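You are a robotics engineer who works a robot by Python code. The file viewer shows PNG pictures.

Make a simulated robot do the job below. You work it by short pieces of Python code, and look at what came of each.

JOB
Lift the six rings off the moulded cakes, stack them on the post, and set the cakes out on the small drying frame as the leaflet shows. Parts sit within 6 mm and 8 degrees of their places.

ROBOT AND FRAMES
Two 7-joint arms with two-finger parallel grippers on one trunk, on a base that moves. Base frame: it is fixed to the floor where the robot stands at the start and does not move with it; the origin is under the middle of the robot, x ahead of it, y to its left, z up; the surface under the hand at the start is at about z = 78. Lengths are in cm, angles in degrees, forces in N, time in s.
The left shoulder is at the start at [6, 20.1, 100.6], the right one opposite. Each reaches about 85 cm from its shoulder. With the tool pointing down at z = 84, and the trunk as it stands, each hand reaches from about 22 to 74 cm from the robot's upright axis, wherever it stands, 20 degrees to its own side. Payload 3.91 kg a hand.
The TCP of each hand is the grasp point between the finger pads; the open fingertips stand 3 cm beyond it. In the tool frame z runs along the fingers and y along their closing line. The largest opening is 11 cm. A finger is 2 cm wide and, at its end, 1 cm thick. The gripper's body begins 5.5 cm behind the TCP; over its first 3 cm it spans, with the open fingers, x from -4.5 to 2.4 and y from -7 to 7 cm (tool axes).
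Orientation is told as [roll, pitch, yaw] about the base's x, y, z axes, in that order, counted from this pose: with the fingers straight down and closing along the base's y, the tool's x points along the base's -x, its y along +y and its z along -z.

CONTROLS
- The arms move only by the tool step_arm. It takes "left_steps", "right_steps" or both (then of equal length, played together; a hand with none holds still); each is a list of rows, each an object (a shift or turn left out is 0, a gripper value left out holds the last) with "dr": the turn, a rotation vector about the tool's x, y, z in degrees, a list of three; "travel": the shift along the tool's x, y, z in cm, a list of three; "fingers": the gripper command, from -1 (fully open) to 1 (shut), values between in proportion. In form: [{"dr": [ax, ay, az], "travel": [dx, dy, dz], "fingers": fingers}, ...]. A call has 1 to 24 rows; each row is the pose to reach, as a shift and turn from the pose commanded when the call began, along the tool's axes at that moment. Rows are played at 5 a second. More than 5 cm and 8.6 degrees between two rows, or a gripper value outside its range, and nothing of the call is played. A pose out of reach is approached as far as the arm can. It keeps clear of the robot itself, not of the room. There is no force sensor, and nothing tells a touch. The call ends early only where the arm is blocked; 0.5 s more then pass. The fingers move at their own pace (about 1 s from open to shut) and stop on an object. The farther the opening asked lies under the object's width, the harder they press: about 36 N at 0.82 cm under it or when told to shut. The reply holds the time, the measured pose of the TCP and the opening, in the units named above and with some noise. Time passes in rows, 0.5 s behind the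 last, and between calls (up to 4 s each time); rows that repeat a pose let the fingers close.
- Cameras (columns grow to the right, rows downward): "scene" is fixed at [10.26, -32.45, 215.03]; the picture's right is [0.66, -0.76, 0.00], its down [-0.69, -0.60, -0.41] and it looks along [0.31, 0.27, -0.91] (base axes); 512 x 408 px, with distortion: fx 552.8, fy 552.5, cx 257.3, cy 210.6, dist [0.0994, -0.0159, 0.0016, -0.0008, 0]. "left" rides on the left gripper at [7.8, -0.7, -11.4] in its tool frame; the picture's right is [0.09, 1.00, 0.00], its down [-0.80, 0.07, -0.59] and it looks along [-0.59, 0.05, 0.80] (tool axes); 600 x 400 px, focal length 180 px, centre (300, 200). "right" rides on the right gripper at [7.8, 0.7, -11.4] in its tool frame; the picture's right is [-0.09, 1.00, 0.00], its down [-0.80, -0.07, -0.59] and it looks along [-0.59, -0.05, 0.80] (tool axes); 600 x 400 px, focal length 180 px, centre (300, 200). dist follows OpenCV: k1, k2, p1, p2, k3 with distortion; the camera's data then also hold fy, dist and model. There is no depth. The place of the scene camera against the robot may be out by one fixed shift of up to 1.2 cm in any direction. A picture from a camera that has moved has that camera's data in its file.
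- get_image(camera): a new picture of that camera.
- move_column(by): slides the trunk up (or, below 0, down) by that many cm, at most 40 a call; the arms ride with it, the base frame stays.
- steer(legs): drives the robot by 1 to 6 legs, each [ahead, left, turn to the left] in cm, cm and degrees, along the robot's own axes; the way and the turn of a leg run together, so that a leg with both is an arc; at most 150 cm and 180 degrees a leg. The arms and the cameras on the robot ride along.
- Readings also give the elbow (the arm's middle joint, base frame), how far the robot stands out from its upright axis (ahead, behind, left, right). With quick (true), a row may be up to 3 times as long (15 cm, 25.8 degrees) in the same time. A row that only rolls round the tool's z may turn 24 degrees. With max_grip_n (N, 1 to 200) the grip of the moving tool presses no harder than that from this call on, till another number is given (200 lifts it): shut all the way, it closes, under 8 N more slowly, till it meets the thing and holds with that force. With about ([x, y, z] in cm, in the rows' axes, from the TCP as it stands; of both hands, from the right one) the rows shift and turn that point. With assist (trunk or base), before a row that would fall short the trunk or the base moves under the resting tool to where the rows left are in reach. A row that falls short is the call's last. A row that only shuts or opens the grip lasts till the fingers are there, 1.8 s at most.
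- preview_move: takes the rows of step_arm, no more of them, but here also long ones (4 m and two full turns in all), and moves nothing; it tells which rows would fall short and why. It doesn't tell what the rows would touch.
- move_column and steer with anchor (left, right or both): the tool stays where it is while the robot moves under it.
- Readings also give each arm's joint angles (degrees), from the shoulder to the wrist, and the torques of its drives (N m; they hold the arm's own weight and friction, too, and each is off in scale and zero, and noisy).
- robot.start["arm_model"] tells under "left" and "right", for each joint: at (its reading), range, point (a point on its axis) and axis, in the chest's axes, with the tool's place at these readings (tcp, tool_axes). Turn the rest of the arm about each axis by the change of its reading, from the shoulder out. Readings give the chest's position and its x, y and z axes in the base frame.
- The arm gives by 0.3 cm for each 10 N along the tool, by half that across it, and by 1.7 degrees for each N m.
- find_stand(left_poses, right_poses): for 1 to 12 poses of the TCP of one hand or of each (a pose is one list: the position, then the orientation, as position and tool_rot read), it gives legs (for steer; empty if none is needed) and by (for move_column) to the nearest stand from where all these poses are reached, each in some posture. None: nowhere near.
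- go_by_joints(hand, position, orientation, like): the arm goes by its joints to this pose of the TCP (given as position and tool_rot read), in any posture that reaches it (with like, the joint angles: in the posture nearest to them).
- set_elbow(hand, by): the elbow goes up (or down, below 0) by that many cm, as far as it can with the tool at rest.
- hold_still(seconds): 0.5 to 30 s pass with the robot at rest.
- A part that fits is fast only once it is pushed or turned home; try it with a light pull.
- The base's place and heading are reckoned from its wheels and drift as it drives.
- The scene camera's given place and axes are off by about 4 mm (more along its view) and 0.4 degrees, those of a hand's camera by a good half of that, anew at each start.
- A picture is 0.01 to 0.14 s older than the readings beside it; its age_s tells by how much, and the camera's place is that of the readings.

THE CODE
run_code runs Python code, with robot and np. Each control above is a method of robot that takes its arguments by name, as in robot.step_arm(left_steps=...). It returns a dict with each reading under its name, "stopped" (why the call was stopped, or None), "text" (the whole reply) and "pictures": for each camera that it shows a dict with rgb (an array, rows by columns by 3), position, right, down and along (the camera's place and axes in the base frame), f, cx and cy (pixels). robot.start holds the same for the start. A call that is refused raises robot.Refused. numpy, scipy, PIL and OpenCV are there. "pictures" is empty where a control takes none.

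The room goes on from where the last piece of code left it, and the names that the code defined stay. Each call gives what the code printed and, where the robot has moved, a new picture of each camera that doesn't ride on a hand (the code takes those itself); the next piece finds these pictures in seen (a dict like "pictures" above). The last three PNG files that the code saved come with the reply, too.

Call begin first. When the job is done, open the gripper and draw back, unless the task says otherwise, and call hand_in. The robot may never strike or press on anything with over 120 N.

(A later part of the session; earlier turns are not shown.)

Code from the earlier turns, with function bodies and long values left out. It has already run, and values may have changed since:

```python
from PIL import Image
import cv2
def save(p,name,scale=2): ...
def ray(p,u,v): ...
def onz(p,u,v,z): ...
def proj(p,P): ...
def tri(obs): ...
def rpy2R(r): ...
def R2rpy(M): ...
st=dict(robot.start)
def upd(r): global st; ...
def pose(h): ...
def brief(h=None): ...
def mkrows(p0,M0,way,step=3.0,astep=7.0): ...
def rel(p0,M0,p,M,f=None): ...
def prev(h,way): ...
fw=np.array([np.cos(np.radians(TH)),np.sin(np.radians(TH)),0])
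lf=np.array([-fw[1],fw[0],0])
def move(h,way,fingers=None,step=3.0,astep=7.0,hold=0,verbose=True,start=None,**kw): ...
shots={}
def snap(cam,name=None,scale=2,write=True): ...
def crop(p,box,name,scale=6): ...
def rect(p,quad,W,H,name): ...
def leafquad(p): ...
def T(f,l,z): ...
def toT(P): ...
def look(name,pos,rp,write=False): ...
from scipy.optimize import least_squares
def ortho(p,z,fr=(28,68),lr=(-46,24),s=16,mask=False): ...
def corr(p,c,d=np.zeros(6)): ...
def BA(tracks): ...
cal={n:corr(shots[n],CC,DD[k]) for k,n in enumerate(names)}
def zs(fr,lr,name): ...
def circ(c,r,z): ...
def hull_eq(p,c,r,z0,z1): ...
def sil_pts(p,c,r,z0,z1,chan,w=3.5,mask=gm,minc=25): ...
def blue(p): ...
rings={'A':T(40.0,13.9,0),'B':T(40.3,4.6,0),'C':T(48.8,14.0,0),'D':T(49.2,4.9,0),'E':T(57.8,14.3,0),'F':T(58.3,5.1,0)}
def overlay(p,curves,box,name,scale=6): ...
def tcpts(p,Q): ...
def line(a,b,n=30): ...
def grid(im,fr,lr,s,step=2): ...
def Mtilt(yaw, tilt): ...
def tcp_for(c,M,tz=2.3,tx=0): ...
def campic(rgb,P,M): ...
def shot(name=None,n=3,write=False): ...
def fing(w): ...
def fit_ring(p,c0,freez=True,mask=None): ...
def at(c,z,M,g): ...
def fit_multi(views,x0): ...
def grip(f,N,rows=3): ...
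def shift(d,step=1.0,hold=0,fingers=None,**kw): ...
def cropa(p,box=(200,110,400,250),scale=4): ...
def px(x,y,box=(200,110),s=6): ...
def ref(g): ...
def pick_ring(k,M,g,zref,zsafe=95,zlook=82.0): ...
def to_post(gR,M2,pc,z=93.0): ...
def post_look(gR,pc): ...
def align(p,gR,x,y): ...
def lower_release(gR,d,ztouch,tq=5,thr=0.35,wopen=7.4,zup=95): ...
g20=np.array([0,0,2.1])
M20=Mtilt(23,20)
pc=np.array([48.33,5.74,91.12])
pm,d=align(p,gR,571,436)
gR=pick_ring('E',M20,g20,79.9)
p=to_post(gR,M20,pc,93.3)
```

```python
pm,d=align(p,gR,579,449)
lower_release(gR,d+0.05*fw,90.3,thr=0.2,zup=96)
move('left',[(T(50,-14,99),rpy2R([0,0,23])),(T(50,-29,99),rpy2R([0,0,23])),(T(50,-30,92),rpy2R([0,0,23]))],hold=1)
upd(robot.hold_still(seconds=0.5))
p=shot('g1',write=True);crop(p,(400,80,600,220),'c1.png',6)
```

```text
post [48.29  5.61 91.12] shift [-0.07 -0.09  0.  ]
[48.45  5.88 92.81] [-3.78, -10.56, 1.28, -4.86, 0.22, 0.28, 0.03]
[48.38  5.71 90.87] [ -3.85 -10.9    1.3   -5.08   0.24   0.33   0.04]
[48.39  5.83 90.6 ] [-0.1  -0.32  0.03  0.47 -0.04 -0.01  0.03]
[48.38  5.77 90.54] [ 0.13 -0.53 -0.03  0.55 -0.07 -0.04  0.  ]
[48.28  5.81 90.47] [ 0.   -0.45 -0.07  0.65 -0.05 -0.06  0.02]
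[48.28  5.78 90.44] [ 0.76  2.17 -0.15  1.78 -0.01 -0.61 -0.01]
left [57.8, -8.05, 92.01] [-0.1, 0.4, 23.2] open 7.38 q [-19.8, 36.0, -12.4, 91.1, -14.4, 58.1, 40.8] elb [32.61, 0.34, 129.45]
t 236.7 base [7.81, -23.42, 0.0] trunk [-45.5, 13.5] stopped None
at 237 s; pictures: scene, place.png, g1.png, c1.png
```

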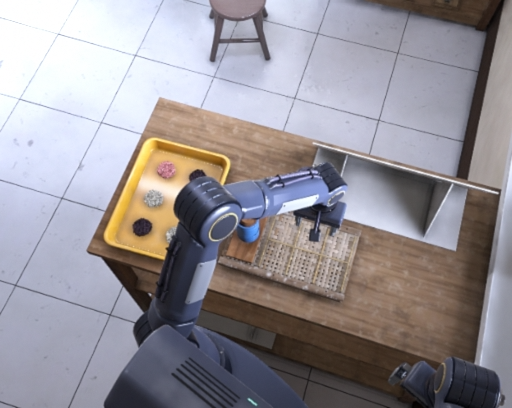

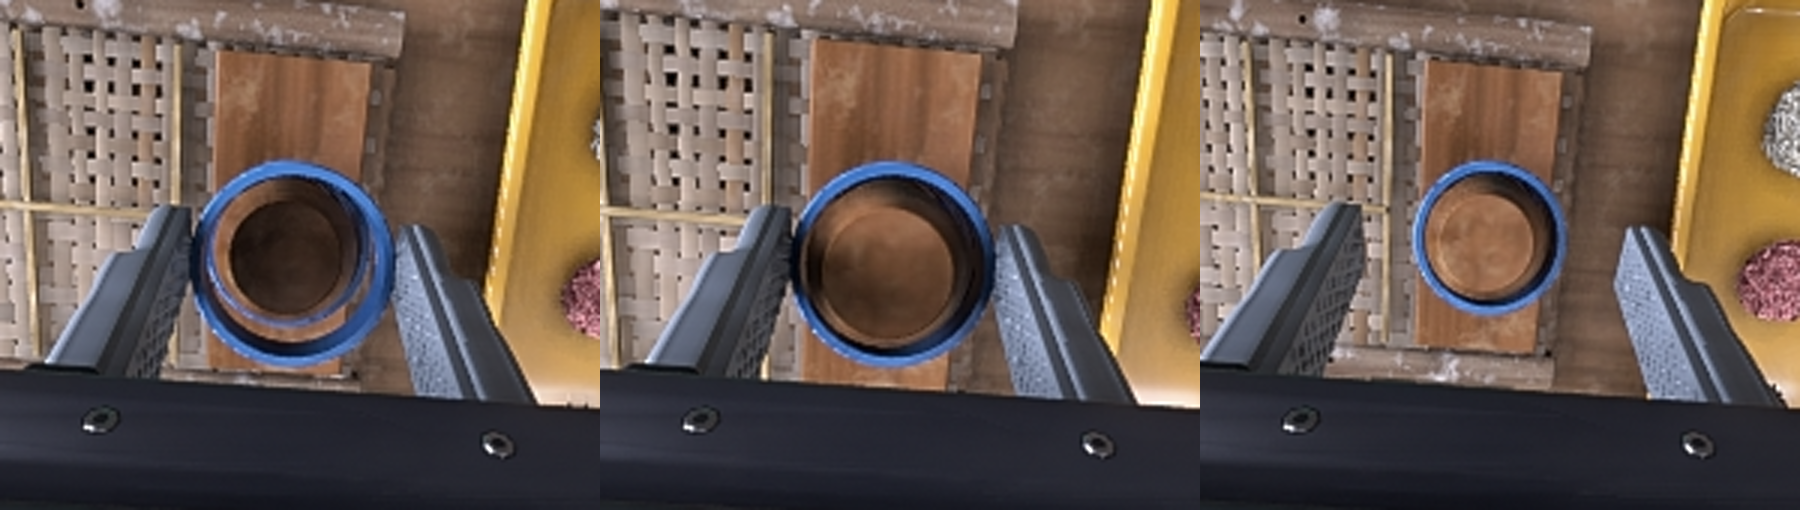

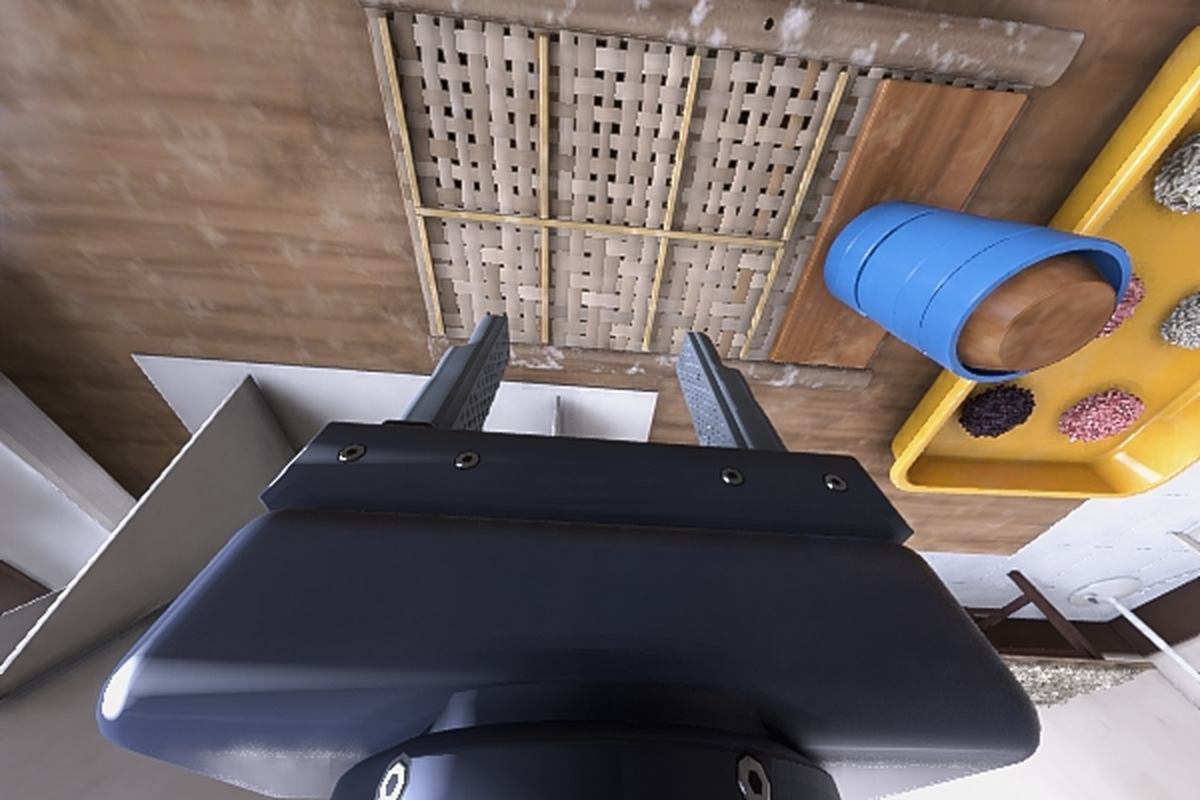

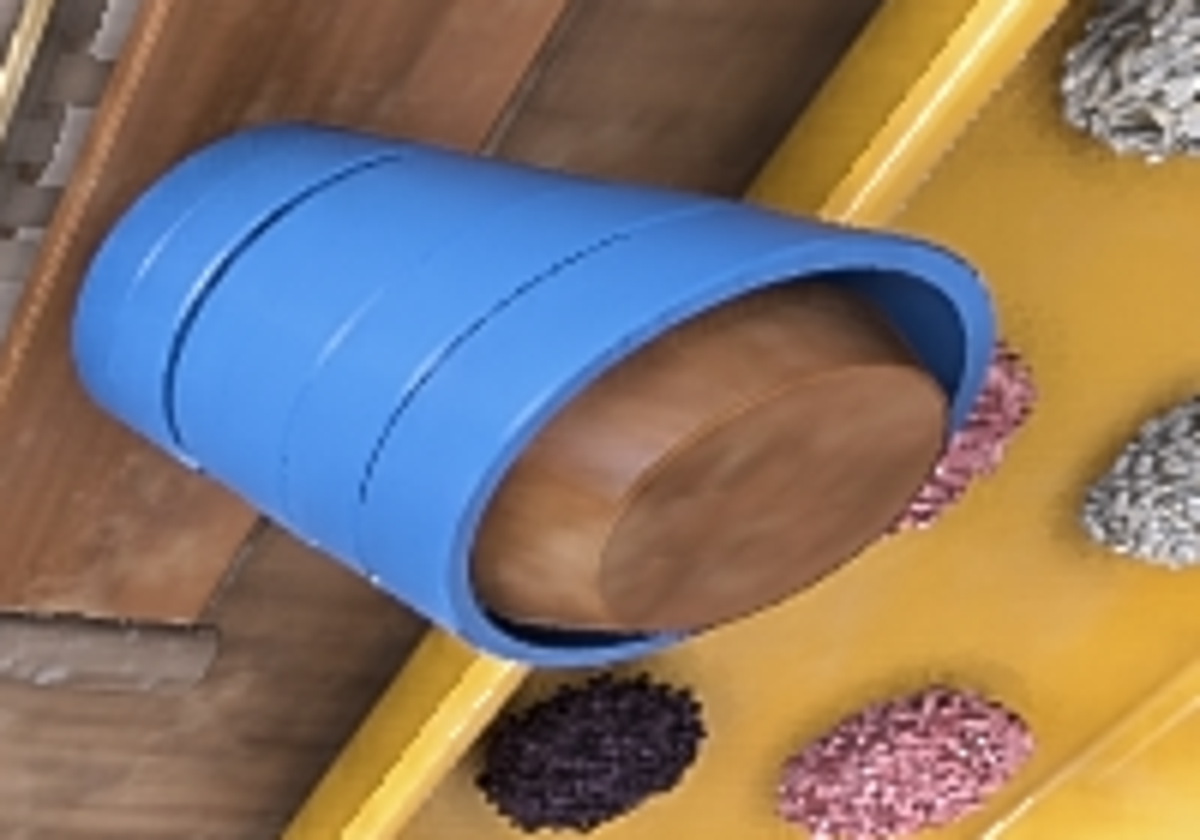

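```python
def rodchan(im):
    a=im.astype(float); return (a[...,1]-a[...,2])
def rods(p,z):
    s=30;fr=(36,57);lr=(-43,-16)
    im,mk,_=ortho(p,z,fr,lr,s,mask=True);ch=cv2.GaussianBlur(rodchan(im),(0,0),2.0)
    out=[]
    for l0 in (-18.9,-26.2,-33.5,-40.8):
        pts=[]
        for f in list(np.arange(40,45.6,0.5))+list(np.arange(48,53,0.5)):
            y=int((fr[1]-f)*s);x0=int((lr[1]-l0)*s);v=ch[y-5:y+6,x0-20:x0+21].mean(0)
            if mk[y,x0]==0 or v.max()-np.median(v)<12: continue
            w=np.clip(v-(v.max()+np.median(v))/2,0,None);pts.append((fr[1]-y/s,lr[1]-(x0-20+(w*np.arange(41)).sum()/w.sum())/s))
        pts=np.array(pts)
        out.append(np.polyval(np.polyfit(pts[:,0],pts[:,1],1),46.7) if len(pts)>6 else np.nan)
    pts=[]
    for l in np.arange(-39.5,-19.5,0.5):
        if min(abs(l-np.array([-26.2,-33.5])))<1: continue
        x=int((lr[1]-l)*s);y0=int((fr[1]-46.7)*s);v=ch[y0-20:y0+21,x-5:x+6].mean(1)
        if mk[y0,x]==0 or v.max()-np.median(v)<12: continue
        w=np.clip(v-(v.max()+np.median(v))/2,0,None);pts.append((lr[1]-x/s,fr[1]-(y0-20+(w*np.arange(41)).sum()/w.sum())/s))
    pts=np.array(pts);k=np.polyfit(pts[:,0],pts[:,1],1)
    return np.array(out),np.polyval(k,[-18.9,-40.8])
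for z in (79.7,79.95):
    for n in ['f1','f2','f3','f4','f5','f7']: print(z,n,*rods(cal[n],z))
    print(z,'g1',*rods(shots['g1'],z))
Image.fromarray(grid(ortho(shots['g1'],79.8,(35,58),(-44,-8),36),(35,58),(-44,-8),36,1)).save('o1.png')
```

```text
79.7 f1 [-18.93 -26.25 -33.61 -40.95] [46.77 46.96]
79.7 f2 [-18.9  -26.24 -33.62 -40.99] [46.75 46.94]
79.7 f3 [-18.95 -26.28 -33.64    nan] [46.76 46.93]
79.7 f4 [-18.96 -26.29    nan    nan] [46.73 46.91]
79.7 f5 [-18.9  -26.22 -33.57 -40.91] [46.75 46.92]
79.7 f7 [-19.06 -26.38 -33.7  -41.04] [46.75 46.96]
79.7 g1 [-18.92 -26.25 -33.63 -41.  ] [46.77 46.94]
79.95 f1 [-19.02 -26.27 -33.57 -40.86] [46.71 46.9 ]
79.95 f2 [-19.03 -26.29 -33.59 -40.88] [46.7  46.89]
79.95 f3 [-18.98 -26.25 -33.54    nan] [46.71 46.89]
79.95 f4 [-18.94 -26.21    nan    nan] [46.72 46.91]
79.95 f5 [-19.03 -26.29 -33.59 -40.86] [46.72 46.88]
79.95 f7 [-19.02 -26.28 -33.54 -40.82] [46.7  46.91]
79.95 g1 [-19.04 -26.3  -33.6  -40.89] [46.73 46.9 ]
at 237 s; pictures: o1.png
```

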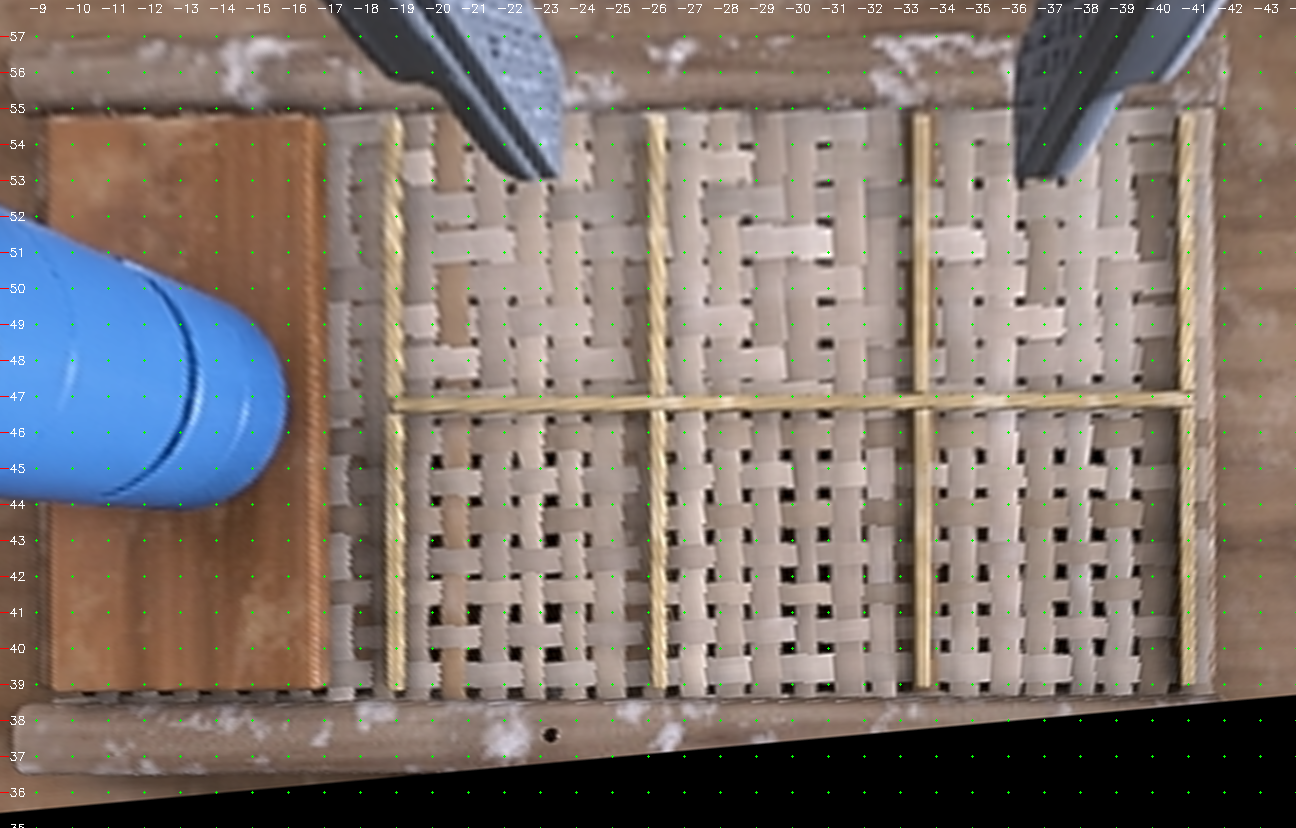

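```python
cells={('n',1):T(42.78,-22.67,0),('n',2):T(42.84,-29.96,0),('n',3):T(42.90,-37.26,0),('f',1):T(50.72,-22.61,0),('f',2):T(50.78,-29.90,0),('f',3):T(50.84,-37.20,0)}
MC=rpy2R([0,0,113]);gC=np.array([0,0,3.0])
prev('left',[(T(45,-14,100),MC),(at(rings['A'],96,MC,gC),MC),(at(rings['A'],78.8,MC,gC),MC),(at(rings['E'],78.8,MC,gC),MC),(at(rings['E'],96,MC,gC),MC),(at(cells['f',3],96,MC,gC),MC),(at(cells['f',3],80,MC,gC),MC),(at(cells['n',3],80,MC,gC),MC)])
def notyellow(p):
    a=np.asarray(p['rgb']).astype(float); a=cv2.GaussianBlur(a,(0,0),0.7); return -250*(a[...,1]-a[...,2])/(a[...,1]+a[...,2]+25)
CR,CH=2.35,1.3
def fit_cake(p,c0,ztop=79.7,freeR=True):
    x=np.array([c0[0],c0[1],CR]);ch=notyellow(p)
    for w in (7,5,4):
        pts=sil_pts(p,x,x[2],ztop-CH,ztop,ch,w=w,mask=None,minc=30)
        def fun(y):
            eq=hull_eq(p,y,y[2],ztop-CH,ztop)[0]; return np.r_[(pts@eq[:,:2].T+eq[:,2]).max(1),(y[2]-CR)*(1 if freeR else 100)]
        s=least_squares(fun,x,loss='soft_l1',f_scale=1.0);x=s.x
    return x,len(pts),round(float(np.median(abs(s.fun))),2)
move('left',[(T(48,-30,99),rpy2R([0,0,23])),(T(45,-14,99),rpy2R([0,0,70])),(at(rings['A'],95,MC,gC),MC),(at(rings['A'],82,MC,gC),MC)],fingers=fing(6.6),hold=1)
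upd(robot.hold_still(seconds=0.5))
p=shot('h',write=True);x,n,e=fit_cake(p,rings['A']);print(x,n,e,rings['A'])
overlay(p,[circ(x,x[2],79.7),circ(x,x[2],78.4)],(200,90,400,230),'ov.png',6);
```

```text
every row is in reach
left [31.29, 28.5, 84.98] [0.2, 0.0, 112.7] open 6.65 q [15.2, 18.5, -50.9, 112.6, 8.2, 37.6, 44.6] elb [24.26, 10.65, 130.12]
t 243.1 base [7.81, -23.42, 0.1] trunk [-45.5, 13.5] stopped None
[31.7  28.22  2.34] 92 0.55 [31.33 28.46  0.  ]
at 244 s; pictures: scene, h.png, ov.png
```

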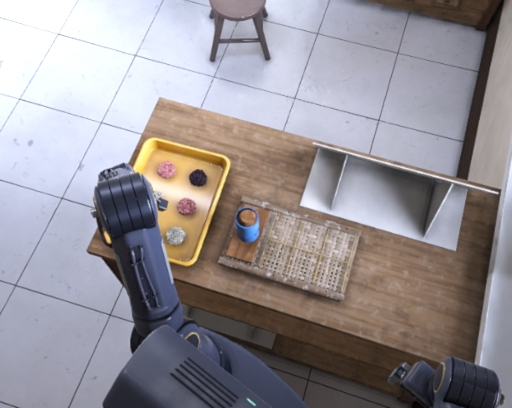

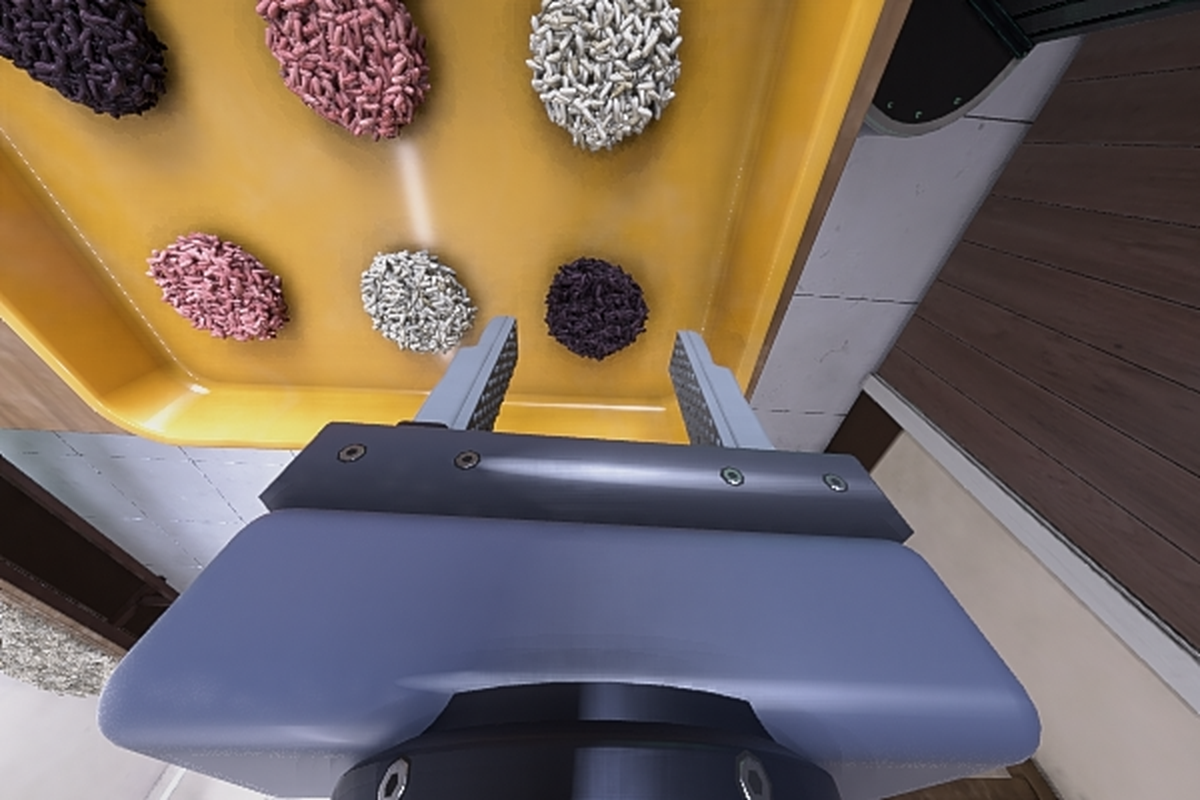

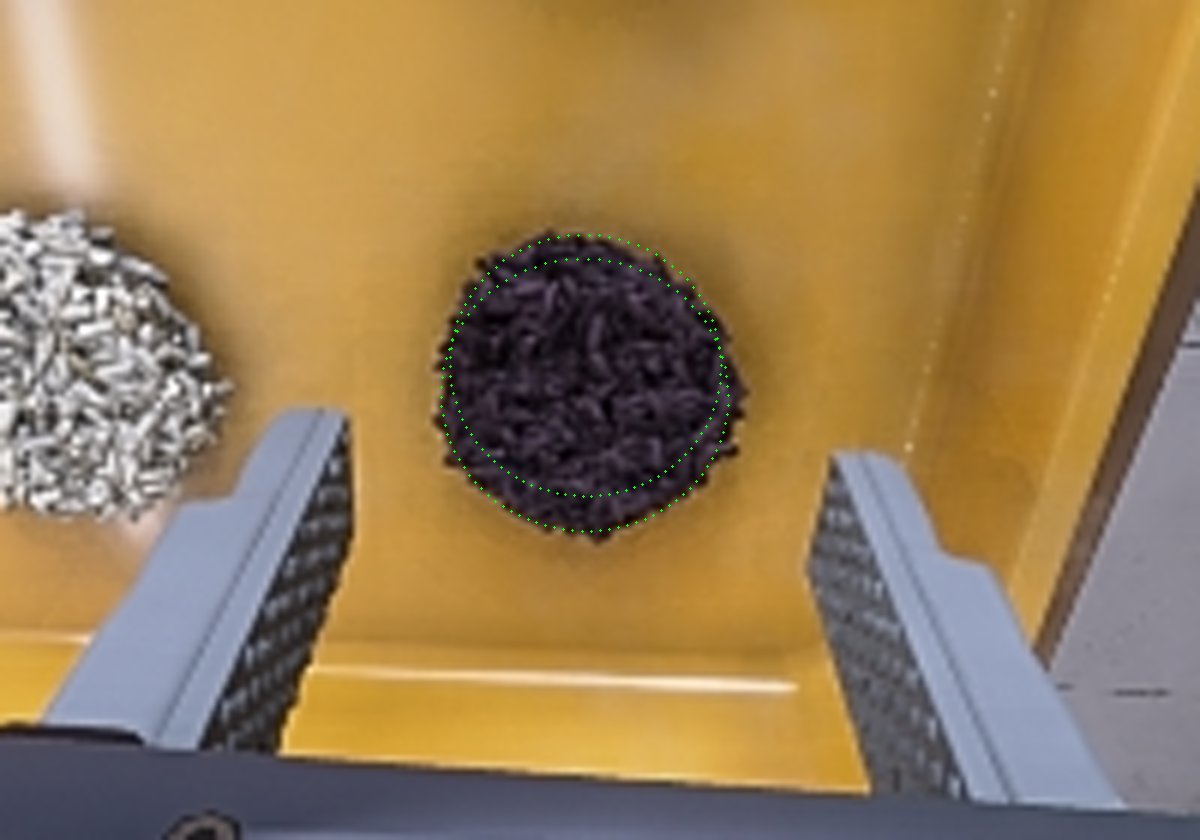

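```python
def pick_cake_low(x,ztip=78.8,N=3):
    move('left',[(at(x,80.4,MC,gC),MC)],step=0.8,hold=1,verbose=False)
    p=shot();x,n,e=fit_cake(p,x);print('low',x,n,e)
    ims=[cropa(p,(200,90,400,260),3)]
    move('left',[(at(x,ztip,MC,gC),MC)],step=0.5,hold=1,verbose=False);print('tip',ref(gC),st['left_joint torques'])
    grip(1,N,8);upd(robot.hold_still(seconds=0.6));print('opening',st['left_opening'])
    p=shot();ims.append(cropa(p,(200,90,400,260),3))
    P,Mm=p['tcp'];y,n,e=fit_cake(p,x);gK=Mm.T@(np.array([y[0],y[1],78.32])-P);print('cake',y,n,e,'bottom centre in tool',gK,'tip',P+Mm@gC)
    assert 4.2<st['left_opening']<5.1
    shift([0,0,2.5],step=0.5)
    p=shot();ims.append(cropa(p,(200,90,400,260),3));print('opening',st['left_opening'])
    P,Mm=p['tcp'];b=P+Mm@gK;y,n,e=fit_cake(p,b,b[2]+1.38);print('lifted',Mm.T@(np.array([y[0],y[1],b[2]])-P),y[2],n,e)
    Image.fromarray(np.hstack(ims)).save('pick.png')
    return gK
gK=pick_cake_low(x)
```

```text
low [31.79 28.21  2.35] 92 0.55
tip [31.86 28.27 78.94] [-2.01, -9.84, -0.4, -3.03, 0.17, -0.09, 0.03]
opening 4.82
cake [32.2  28.3   2.31] 74 0.56 bottom centre in tool [-0.04 -0.17  3.55] tip [32.05 28.2  78.87]
opening 4.82
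lifted [-0.04 -0.16  3.55] 2.289720782307243 75 0.51
at 252 s; pictures: scene, pick.png
```

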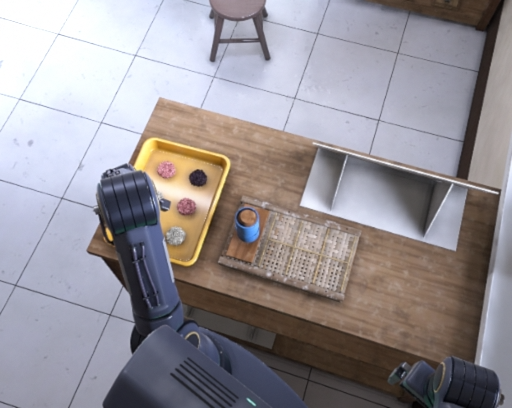

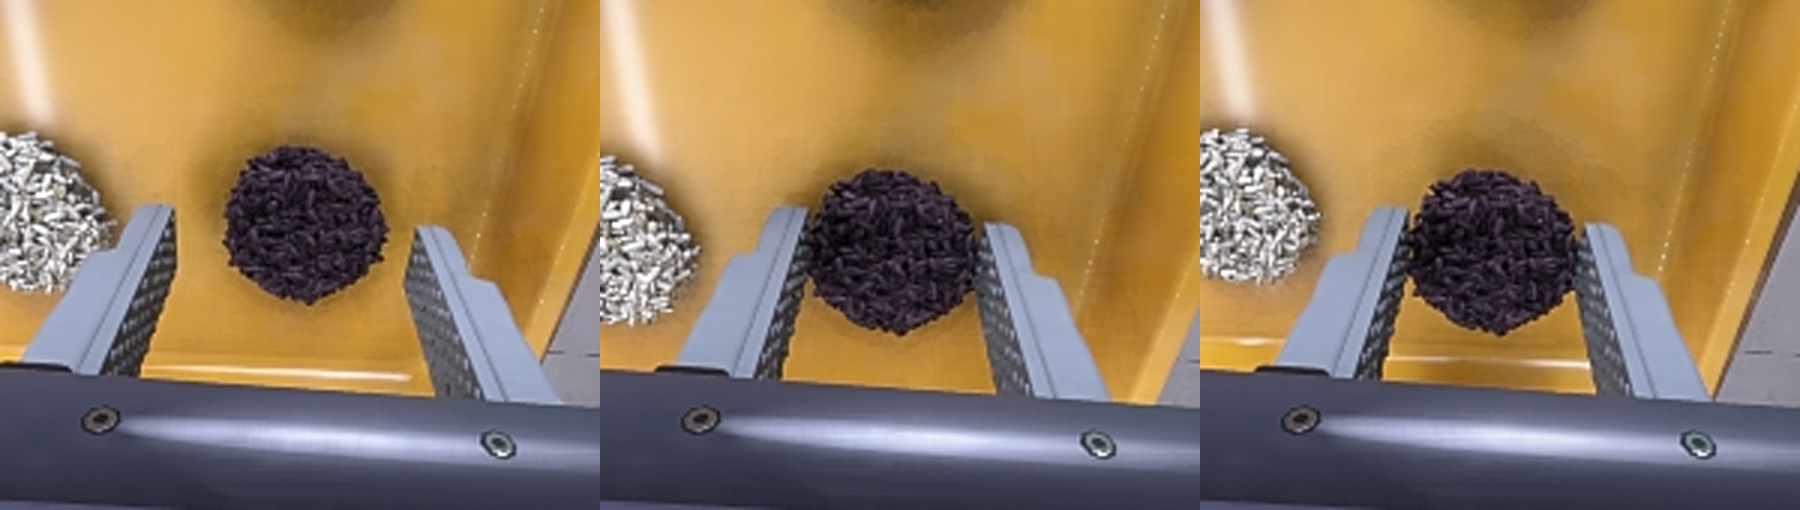

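```python
def handmask(p,gK=None,w=None):
    w=st['left_opening'] if w is None else w
    m=np.full((400,600),255,np.uint8)
    cv2.fillPoly(m,[np.int32([[0,400],[0,260],[120,235],[160,205],[432,222],[470,270],[600,300],[600,400]])],0)
    for s in (-1,1):
        Q=np.array([[x,s*(w/2+y),z] for x in (-1.3,1.3) for y,z in ((-0.2,3.2),(1.2,3.2),(2.0,0),(2.2,-5.5),(-0.2,-5.5))])
        cv2.fillConvexPoly(m,cv2.convexHull(np.int32(proj(p,tcpts(p,Q)))),0)
    if gK is not None:
        b=tcpts(p,gK)[0];cv2.fillConvexPoly(m,cv2.convexHull(np.int32(np.r_[proj(p,circ(b,2.75,b[2])),proj(p,circ(b,2.75,b[2]+1.5))])),0)
    return m
placed=[]
def register(p,cell,gK=None,refn='f5',z=79.7):
    f,l,_=toT(cell);s=20;fr=(39,54.6);lr=(max(l-7,-41.5),min(l+7,-17.5))
    m=handmask(p,gK)
    for b in placed: cv2.fillConvexPoly(m,cv2.convexHull(np.int32(np.r_[proj(p,circ(b,2.9,79.6)),proj(p,circ(b,2.9,81.2))])),0)
    im,_,uv=ortho(p,z,fr,lr,s,mask=True);mk=cv2.remap(m,uv[...,0],uv[...,1],cv2.INTER_NEAREST)>0
    rf=ortho(shots['g1'] if refn=='g1' else cal[refn],z,(fr[0]-1,fr[1]+1),(lr[0]-1,lr[1]+1),s)
    def feat(a):
        a=a.astype(np.float32);g=np.log(a.mean(2)+10);y=(a[...,1]-a[...,2])/(a.mean(2)+10)
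        return [cv2.GaussianBlur(c,(0,0),2.5)-cv2.GaussianBlur(c,(0,0),12) for c in (g,y)]
    sc=0
    for A,B in zip(feat(rf),feat(im)):
        B=B*mk; sc=sc+cv2.matchTemplate(A,B,cv2.TM_CCORR)/np.sqrt(cv2.matchTemplate(A*A,mk.astype(np.float32),cv2.TM_CCORR)*(B*B).sum())/2
    j,i=np.unravel_index(sc.argmax(),sc.shape)
    return T((j-s)/s,(i-s)/s,0),round(float(sc.max()),2)
def hover_cell(key,gK,z=81.3):
    c=cells[key];b=ref(gK)
    move('left',[(at(b,95,MC,gK),MC),(at(c,95,MC,gK),MC),(at(c,85,MC,gK),MC)],step=2.5,verbose=False)
    move('left',[(at(c,z,MC,gK),MC)],step=1,hold=1,verbose=False);upd(robot.hold_still(seconds=0.5))
    p=shot('h');d,q=register(p,c,gK);print('grid offset',toT(d),q,toT(register(p,c,gK,'g1')[0]),'opening',st['left_opening'],st['left_tool_rot'])
    b=tcpts(p,gK)[0];f,l,_=toT(c+d)
    rodsC=[line(T(46.72+(-19-ll)*0.008-7.97,ll,79.87)+d,T(46.72+(-19-ll)*0.008+7.97,ll+0.12,79.87)+d,80) for ll in (-19.06,-26.34,-33.64,-40.94)]+[line(T(46.72,-19,79.87)+d,T(46.9,-40.88,79.87)+d,100)]
    overlay(p,rodsC+[circ(b,CR,b[2]+1.38)],(150,30,450,230),'ov.png',4)
    print('cake',toT(b),'cell',toT(c+d))
    return c+d,b
tgt,b=hover_cell(('n',3),gK)
```

```text
grid offset [0.45 0.2  0.  ] 0.79 [0.4  0.25 0.  ] opening 4.82 [-0.1, 0.1, 112.8]
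cake [ 43.1  -37.35  81.39] cell [ 43.35 -37.06   0.  ]
at 261 s; pictures: scene, ov.png
```

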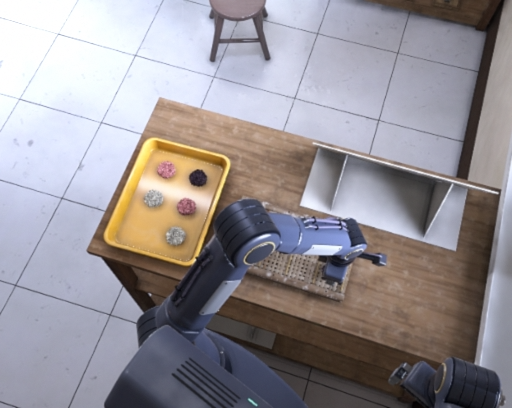

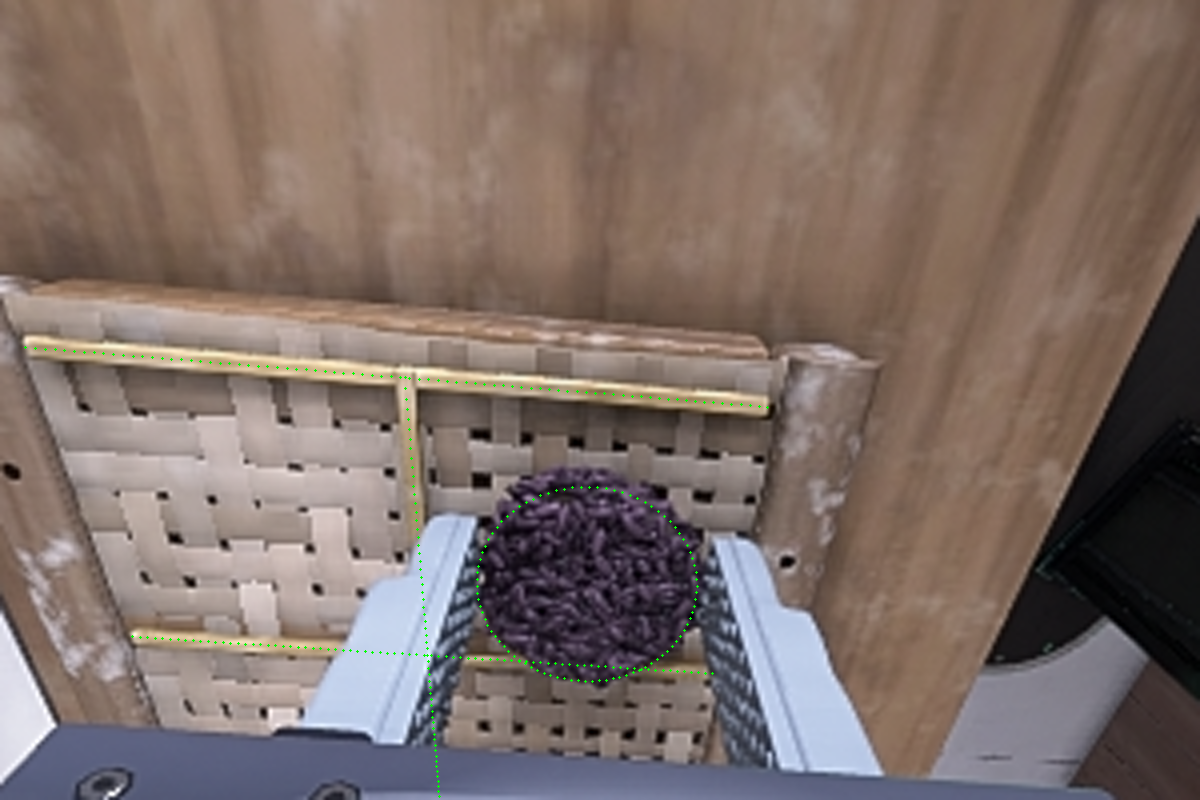

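```python
print([(z,register(shots['h'],cells['n',3],gK,z=z)[1]) for z in (79.3,79.5,79.7,79.9,80.1)])
def set_cake(key,gK,tgt,b,zmin=79.65,release=True):
    c=cells[key];d=tgt-b;d[2]=80.25-b[2]
    shift(d,step=0.4,hold=1)
    p=shot();dd,q=register(p,c,gK);b=tcpts(p,gK)[0];e=c+dd-b;e[2]=0;print('at',round(b[2],2),'error',toT(e),q)
    if np.linalg.norm(e)>0.13 and q>0.5:
        shift(e,step=0.2,hold=1);p=shot();dd,q=register(p,c,gK);b=tcpts(p,gK)[0];e=c+dd-b;e[2]=0;print('at',round(b[2],2),'error',toT(e),q)
    t0=np.array(st['left_joint torques']);z=b[2]
    while z>zmin+0.04:
        dz=min(0.15,z-zmin);shift([0,0,-dz],step=0.15);z-=dz;t=np.array(st['left_joint torques']);print(round(z,2),ref(gK),t-t0)
        if t[1]-t0[1]>1.5: break
    p=shot();ims=[cropa(p,(200,90,400,260),3)];dd,q=register(p,c,gK);b=tcpts(p,gK)[0];e=c+dd-b;print('final error',toT(e)[:2],'z',b[2],q)
    grip(fing(5.7),3,6);print('opening',st['left_opening'])
    ims.append(cropa(shot(),(200,90,400,260),3))
    shift([0,0,2],step=0.5);shift([0,0,5],step=1.5)
    ims.append(cropa(shot('after'),(200,60,400,230),3));placed.append(c+dd)
    Image.fromarray(np.hstack(ims)).save('place.png')
set_cake(('n',3),gK,tgt,b)
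```

```text
[(79.3, 0.78), (79.5, 0.79), (79.7, 0.79), (79.9, 0.79), (80.1, 0.77)]
at 80.23 error [-0.01  0.07  0.  ] 0.75
80.08 [ 54.26 -17.27  80.  ] [-0.23  0.32  0.19  0.14  0.01 -0.12  0.03]
79.93 [ 54.35 -17.35  79.85] [ 0.21  0.26  0.1   0.14  0.04 -0.01  0.  ]
79.78 [ 54.32 -17.38  79.84] [-0.02  2.03 -0.29  1.04 -0.09 -0.3   0.09]
final error [0.03 0.11] z 80.00457435640419 0.7
opening 5.63
at 269 s; pictures: scene, place.png
```

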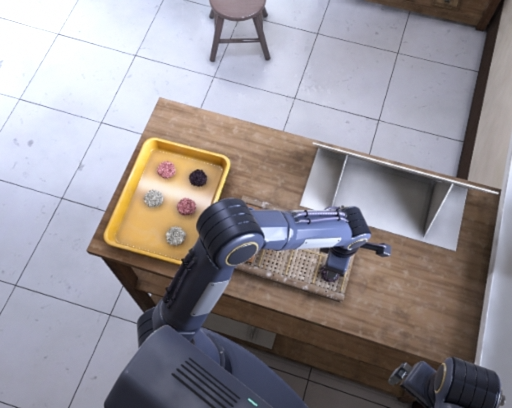

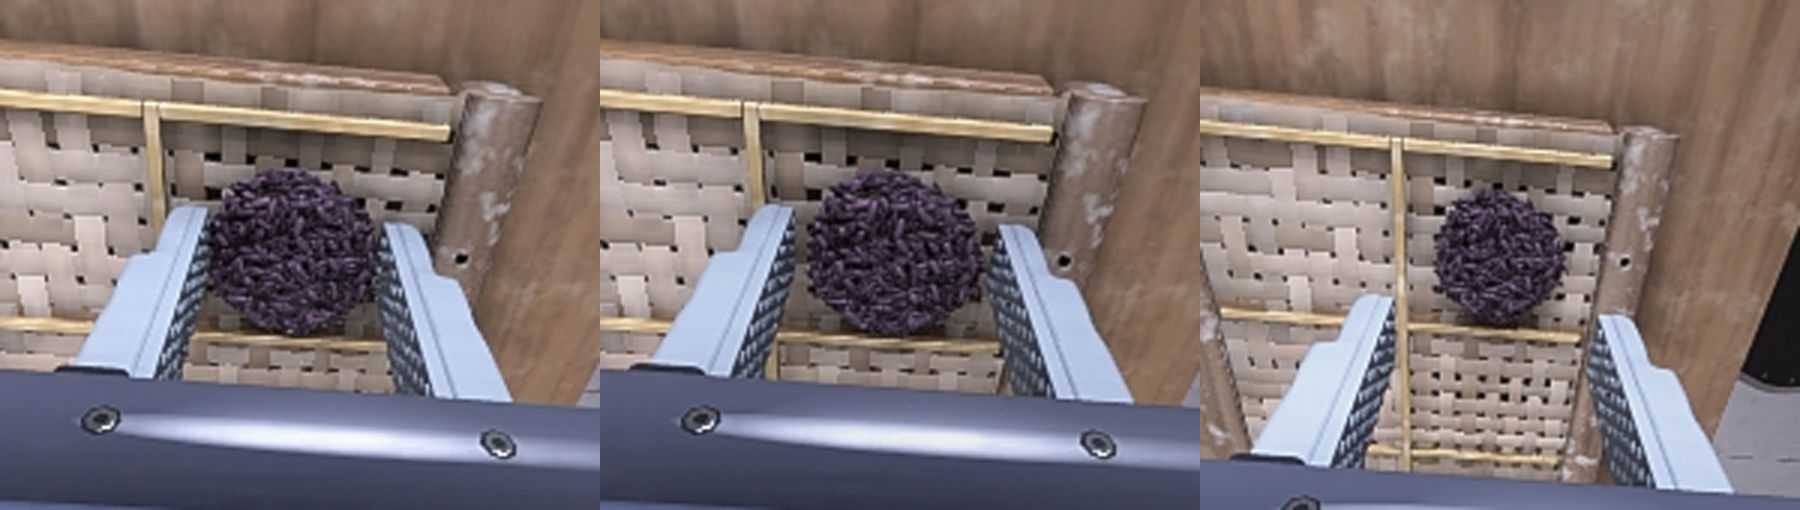

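```python
off=T(0.3,0.0,0)
def pick_cake(k):
    c=rings[k]+off;b=ref(gC)
    move('left',[(at(b,95,MC,gC),MC),(at(c,95,MC,gC),MC),(at(c,82,MC,gC),MC)],fingers=fing(6.6),hold=1,verbose=False)
    upd(robot.hold_still(seconds=0.5))
    p=shot();x,n,e=fit_cake(p,c);print('hover',x,n,e,c)
    assert np.linalg.norm(x[:2]-c[:2])<0.8 and n>50 and abs(x[2]-CR)<0.2
    return pick_cake_low(x)
gK=pick_cake('B')
tgt,b=hover_cell(('n',2),gK)
```

```text
hover [35.86 19.79  2.5 ] 92 0.67 [35.52 20.03  0.  ]
low [35.72 19.76  2.49] 92 0.72
tip [35.83 19.72 78.96] [-2.95, -7.57, 0.11, -2.63, 0.03, -0.1, 0.13]
opening 4.83
cake [35.97 19.92  2.45] 69 0.72 bottom centre in tool [-0.15 -0.16  3.63] tip [35.88 19.72 78.95]
opening 4.83
lifted [-0.13 -0.15  3.63] 2.4521386457133625 69 0.55
grid offset [0.35 0.15 0.  ] 0.88 [0.35 0.15 0.  ] opening 4.83 [-0.1, 0.2, 112.8]
cake [ 42.92 -29.98  81.2 ] cell [ 43.19 -29.81   0.  ]
at 289 s; pictures: scene, pick.png, ov.png
```

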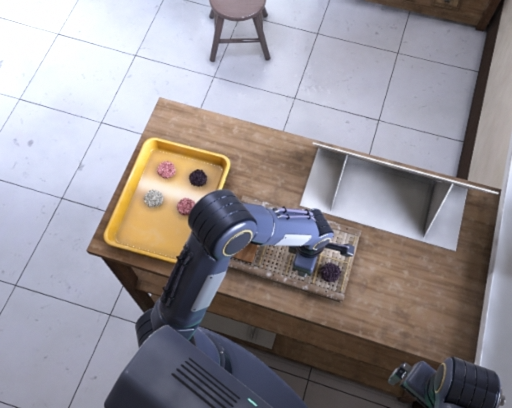

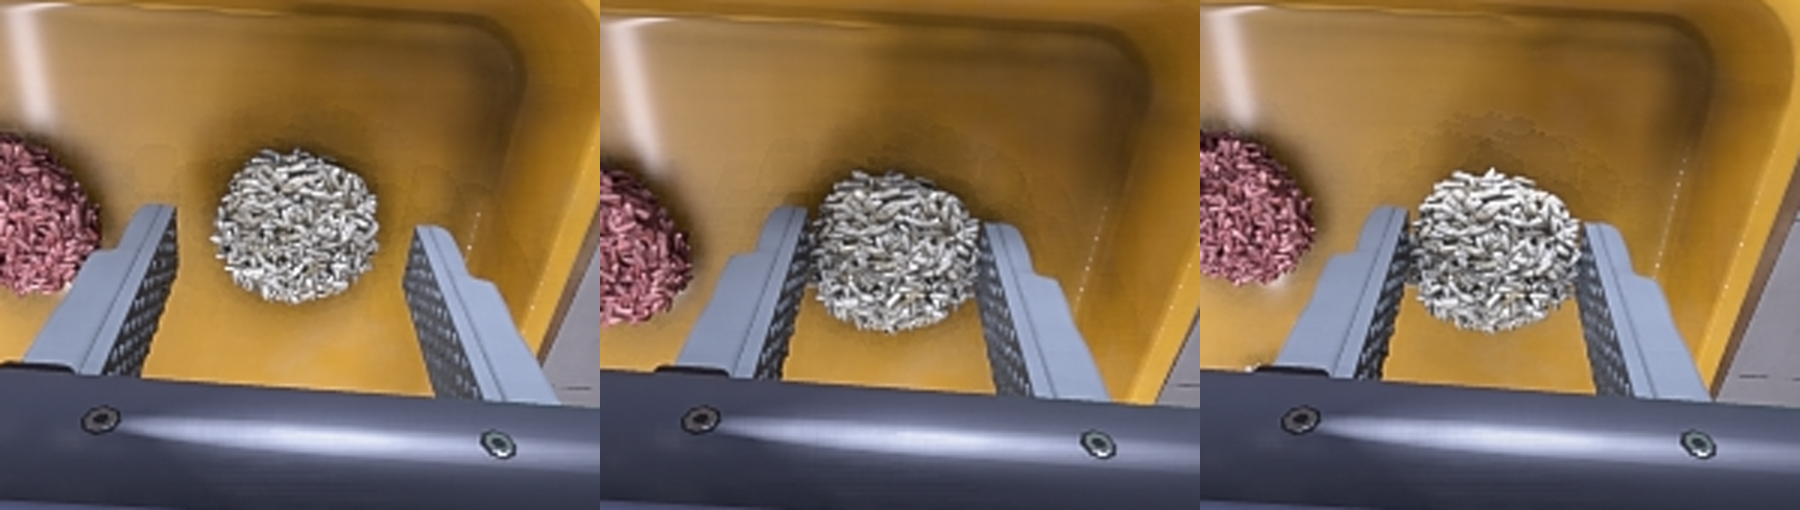

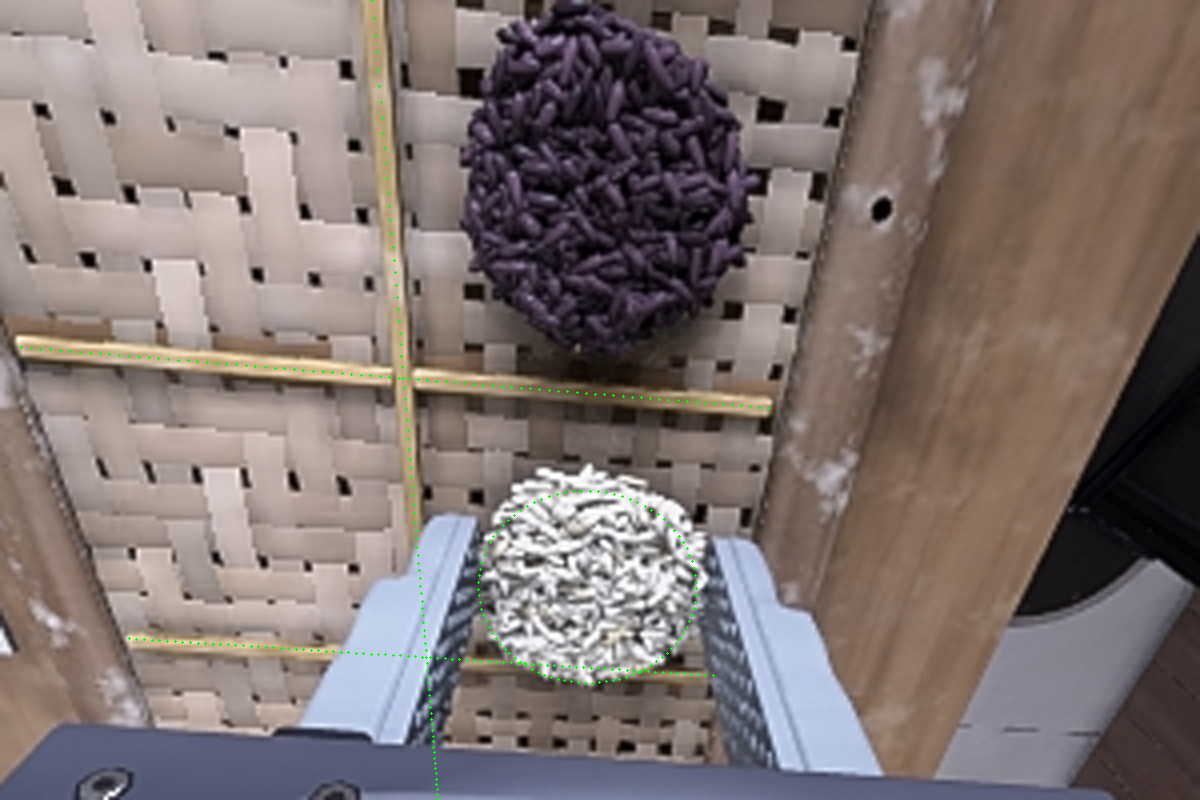

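```python
set_cake(('n',2),gK,tgt,b,zmin=79.8)
gK=pick_cake('D')
tgt,b=hover_cell(('n',1),gK)
print(st['left_joint torques'])
```

```text
at 80.18 error [0.1  0.05 0.  ] 0.86
80.03 [ 51.38 -10.69  80.13] [-0.16  0.31 -0.24  0.29 -0.02 -0.01  0.  ]
79.88 [ 51.35 -10.77  80.1 ] [-0.06  0.06 -0.02  0.04  0.01  0.02 -0.03]
79.8 [ 51.3  -10.72  79.93] [ 0.47 -0.5  -0.05  0.46 -0.02 -0.02 -0.08]
final error [0.15 0.02] z 79.89759599066868 0.86
opening 5.74
hover [43.65 23.56  2.46] 92 0.36 [43.7  23.84  0.  ]
low [43.73 23.55  2.43] 92 0.44
tip [43.61 23.6  78.7 ] [-2.99, -10.91, 0.25, -4.04, 0.16, 0.05, 0.03]
opening 4.82
cake [43.8  23.65  2.46] 71 0.37 bottom centre in tool [ 0.   -0.13  3.62] tip [43.67 23.6  78.94]
opening 4.82
lifted [ 0.03 -0.14  3.62] 2.4621770660818796 71 0.42
grid offset [ 0.4  -0.05  0.  ] 0.87 [ 0.4  -0.05  0.  ] opening 4.82 [0.1, -0.1, 113.2]
cake [ 42.88 -22.66  81.47] cell [ 43.18 -22.72   0.  ]
[-3.63, -9.18, 0.99, -3.77, 0.08, -0.04, 0.08]
at 317 s; pictures: scene, place.png, pick.png, ov.png
```

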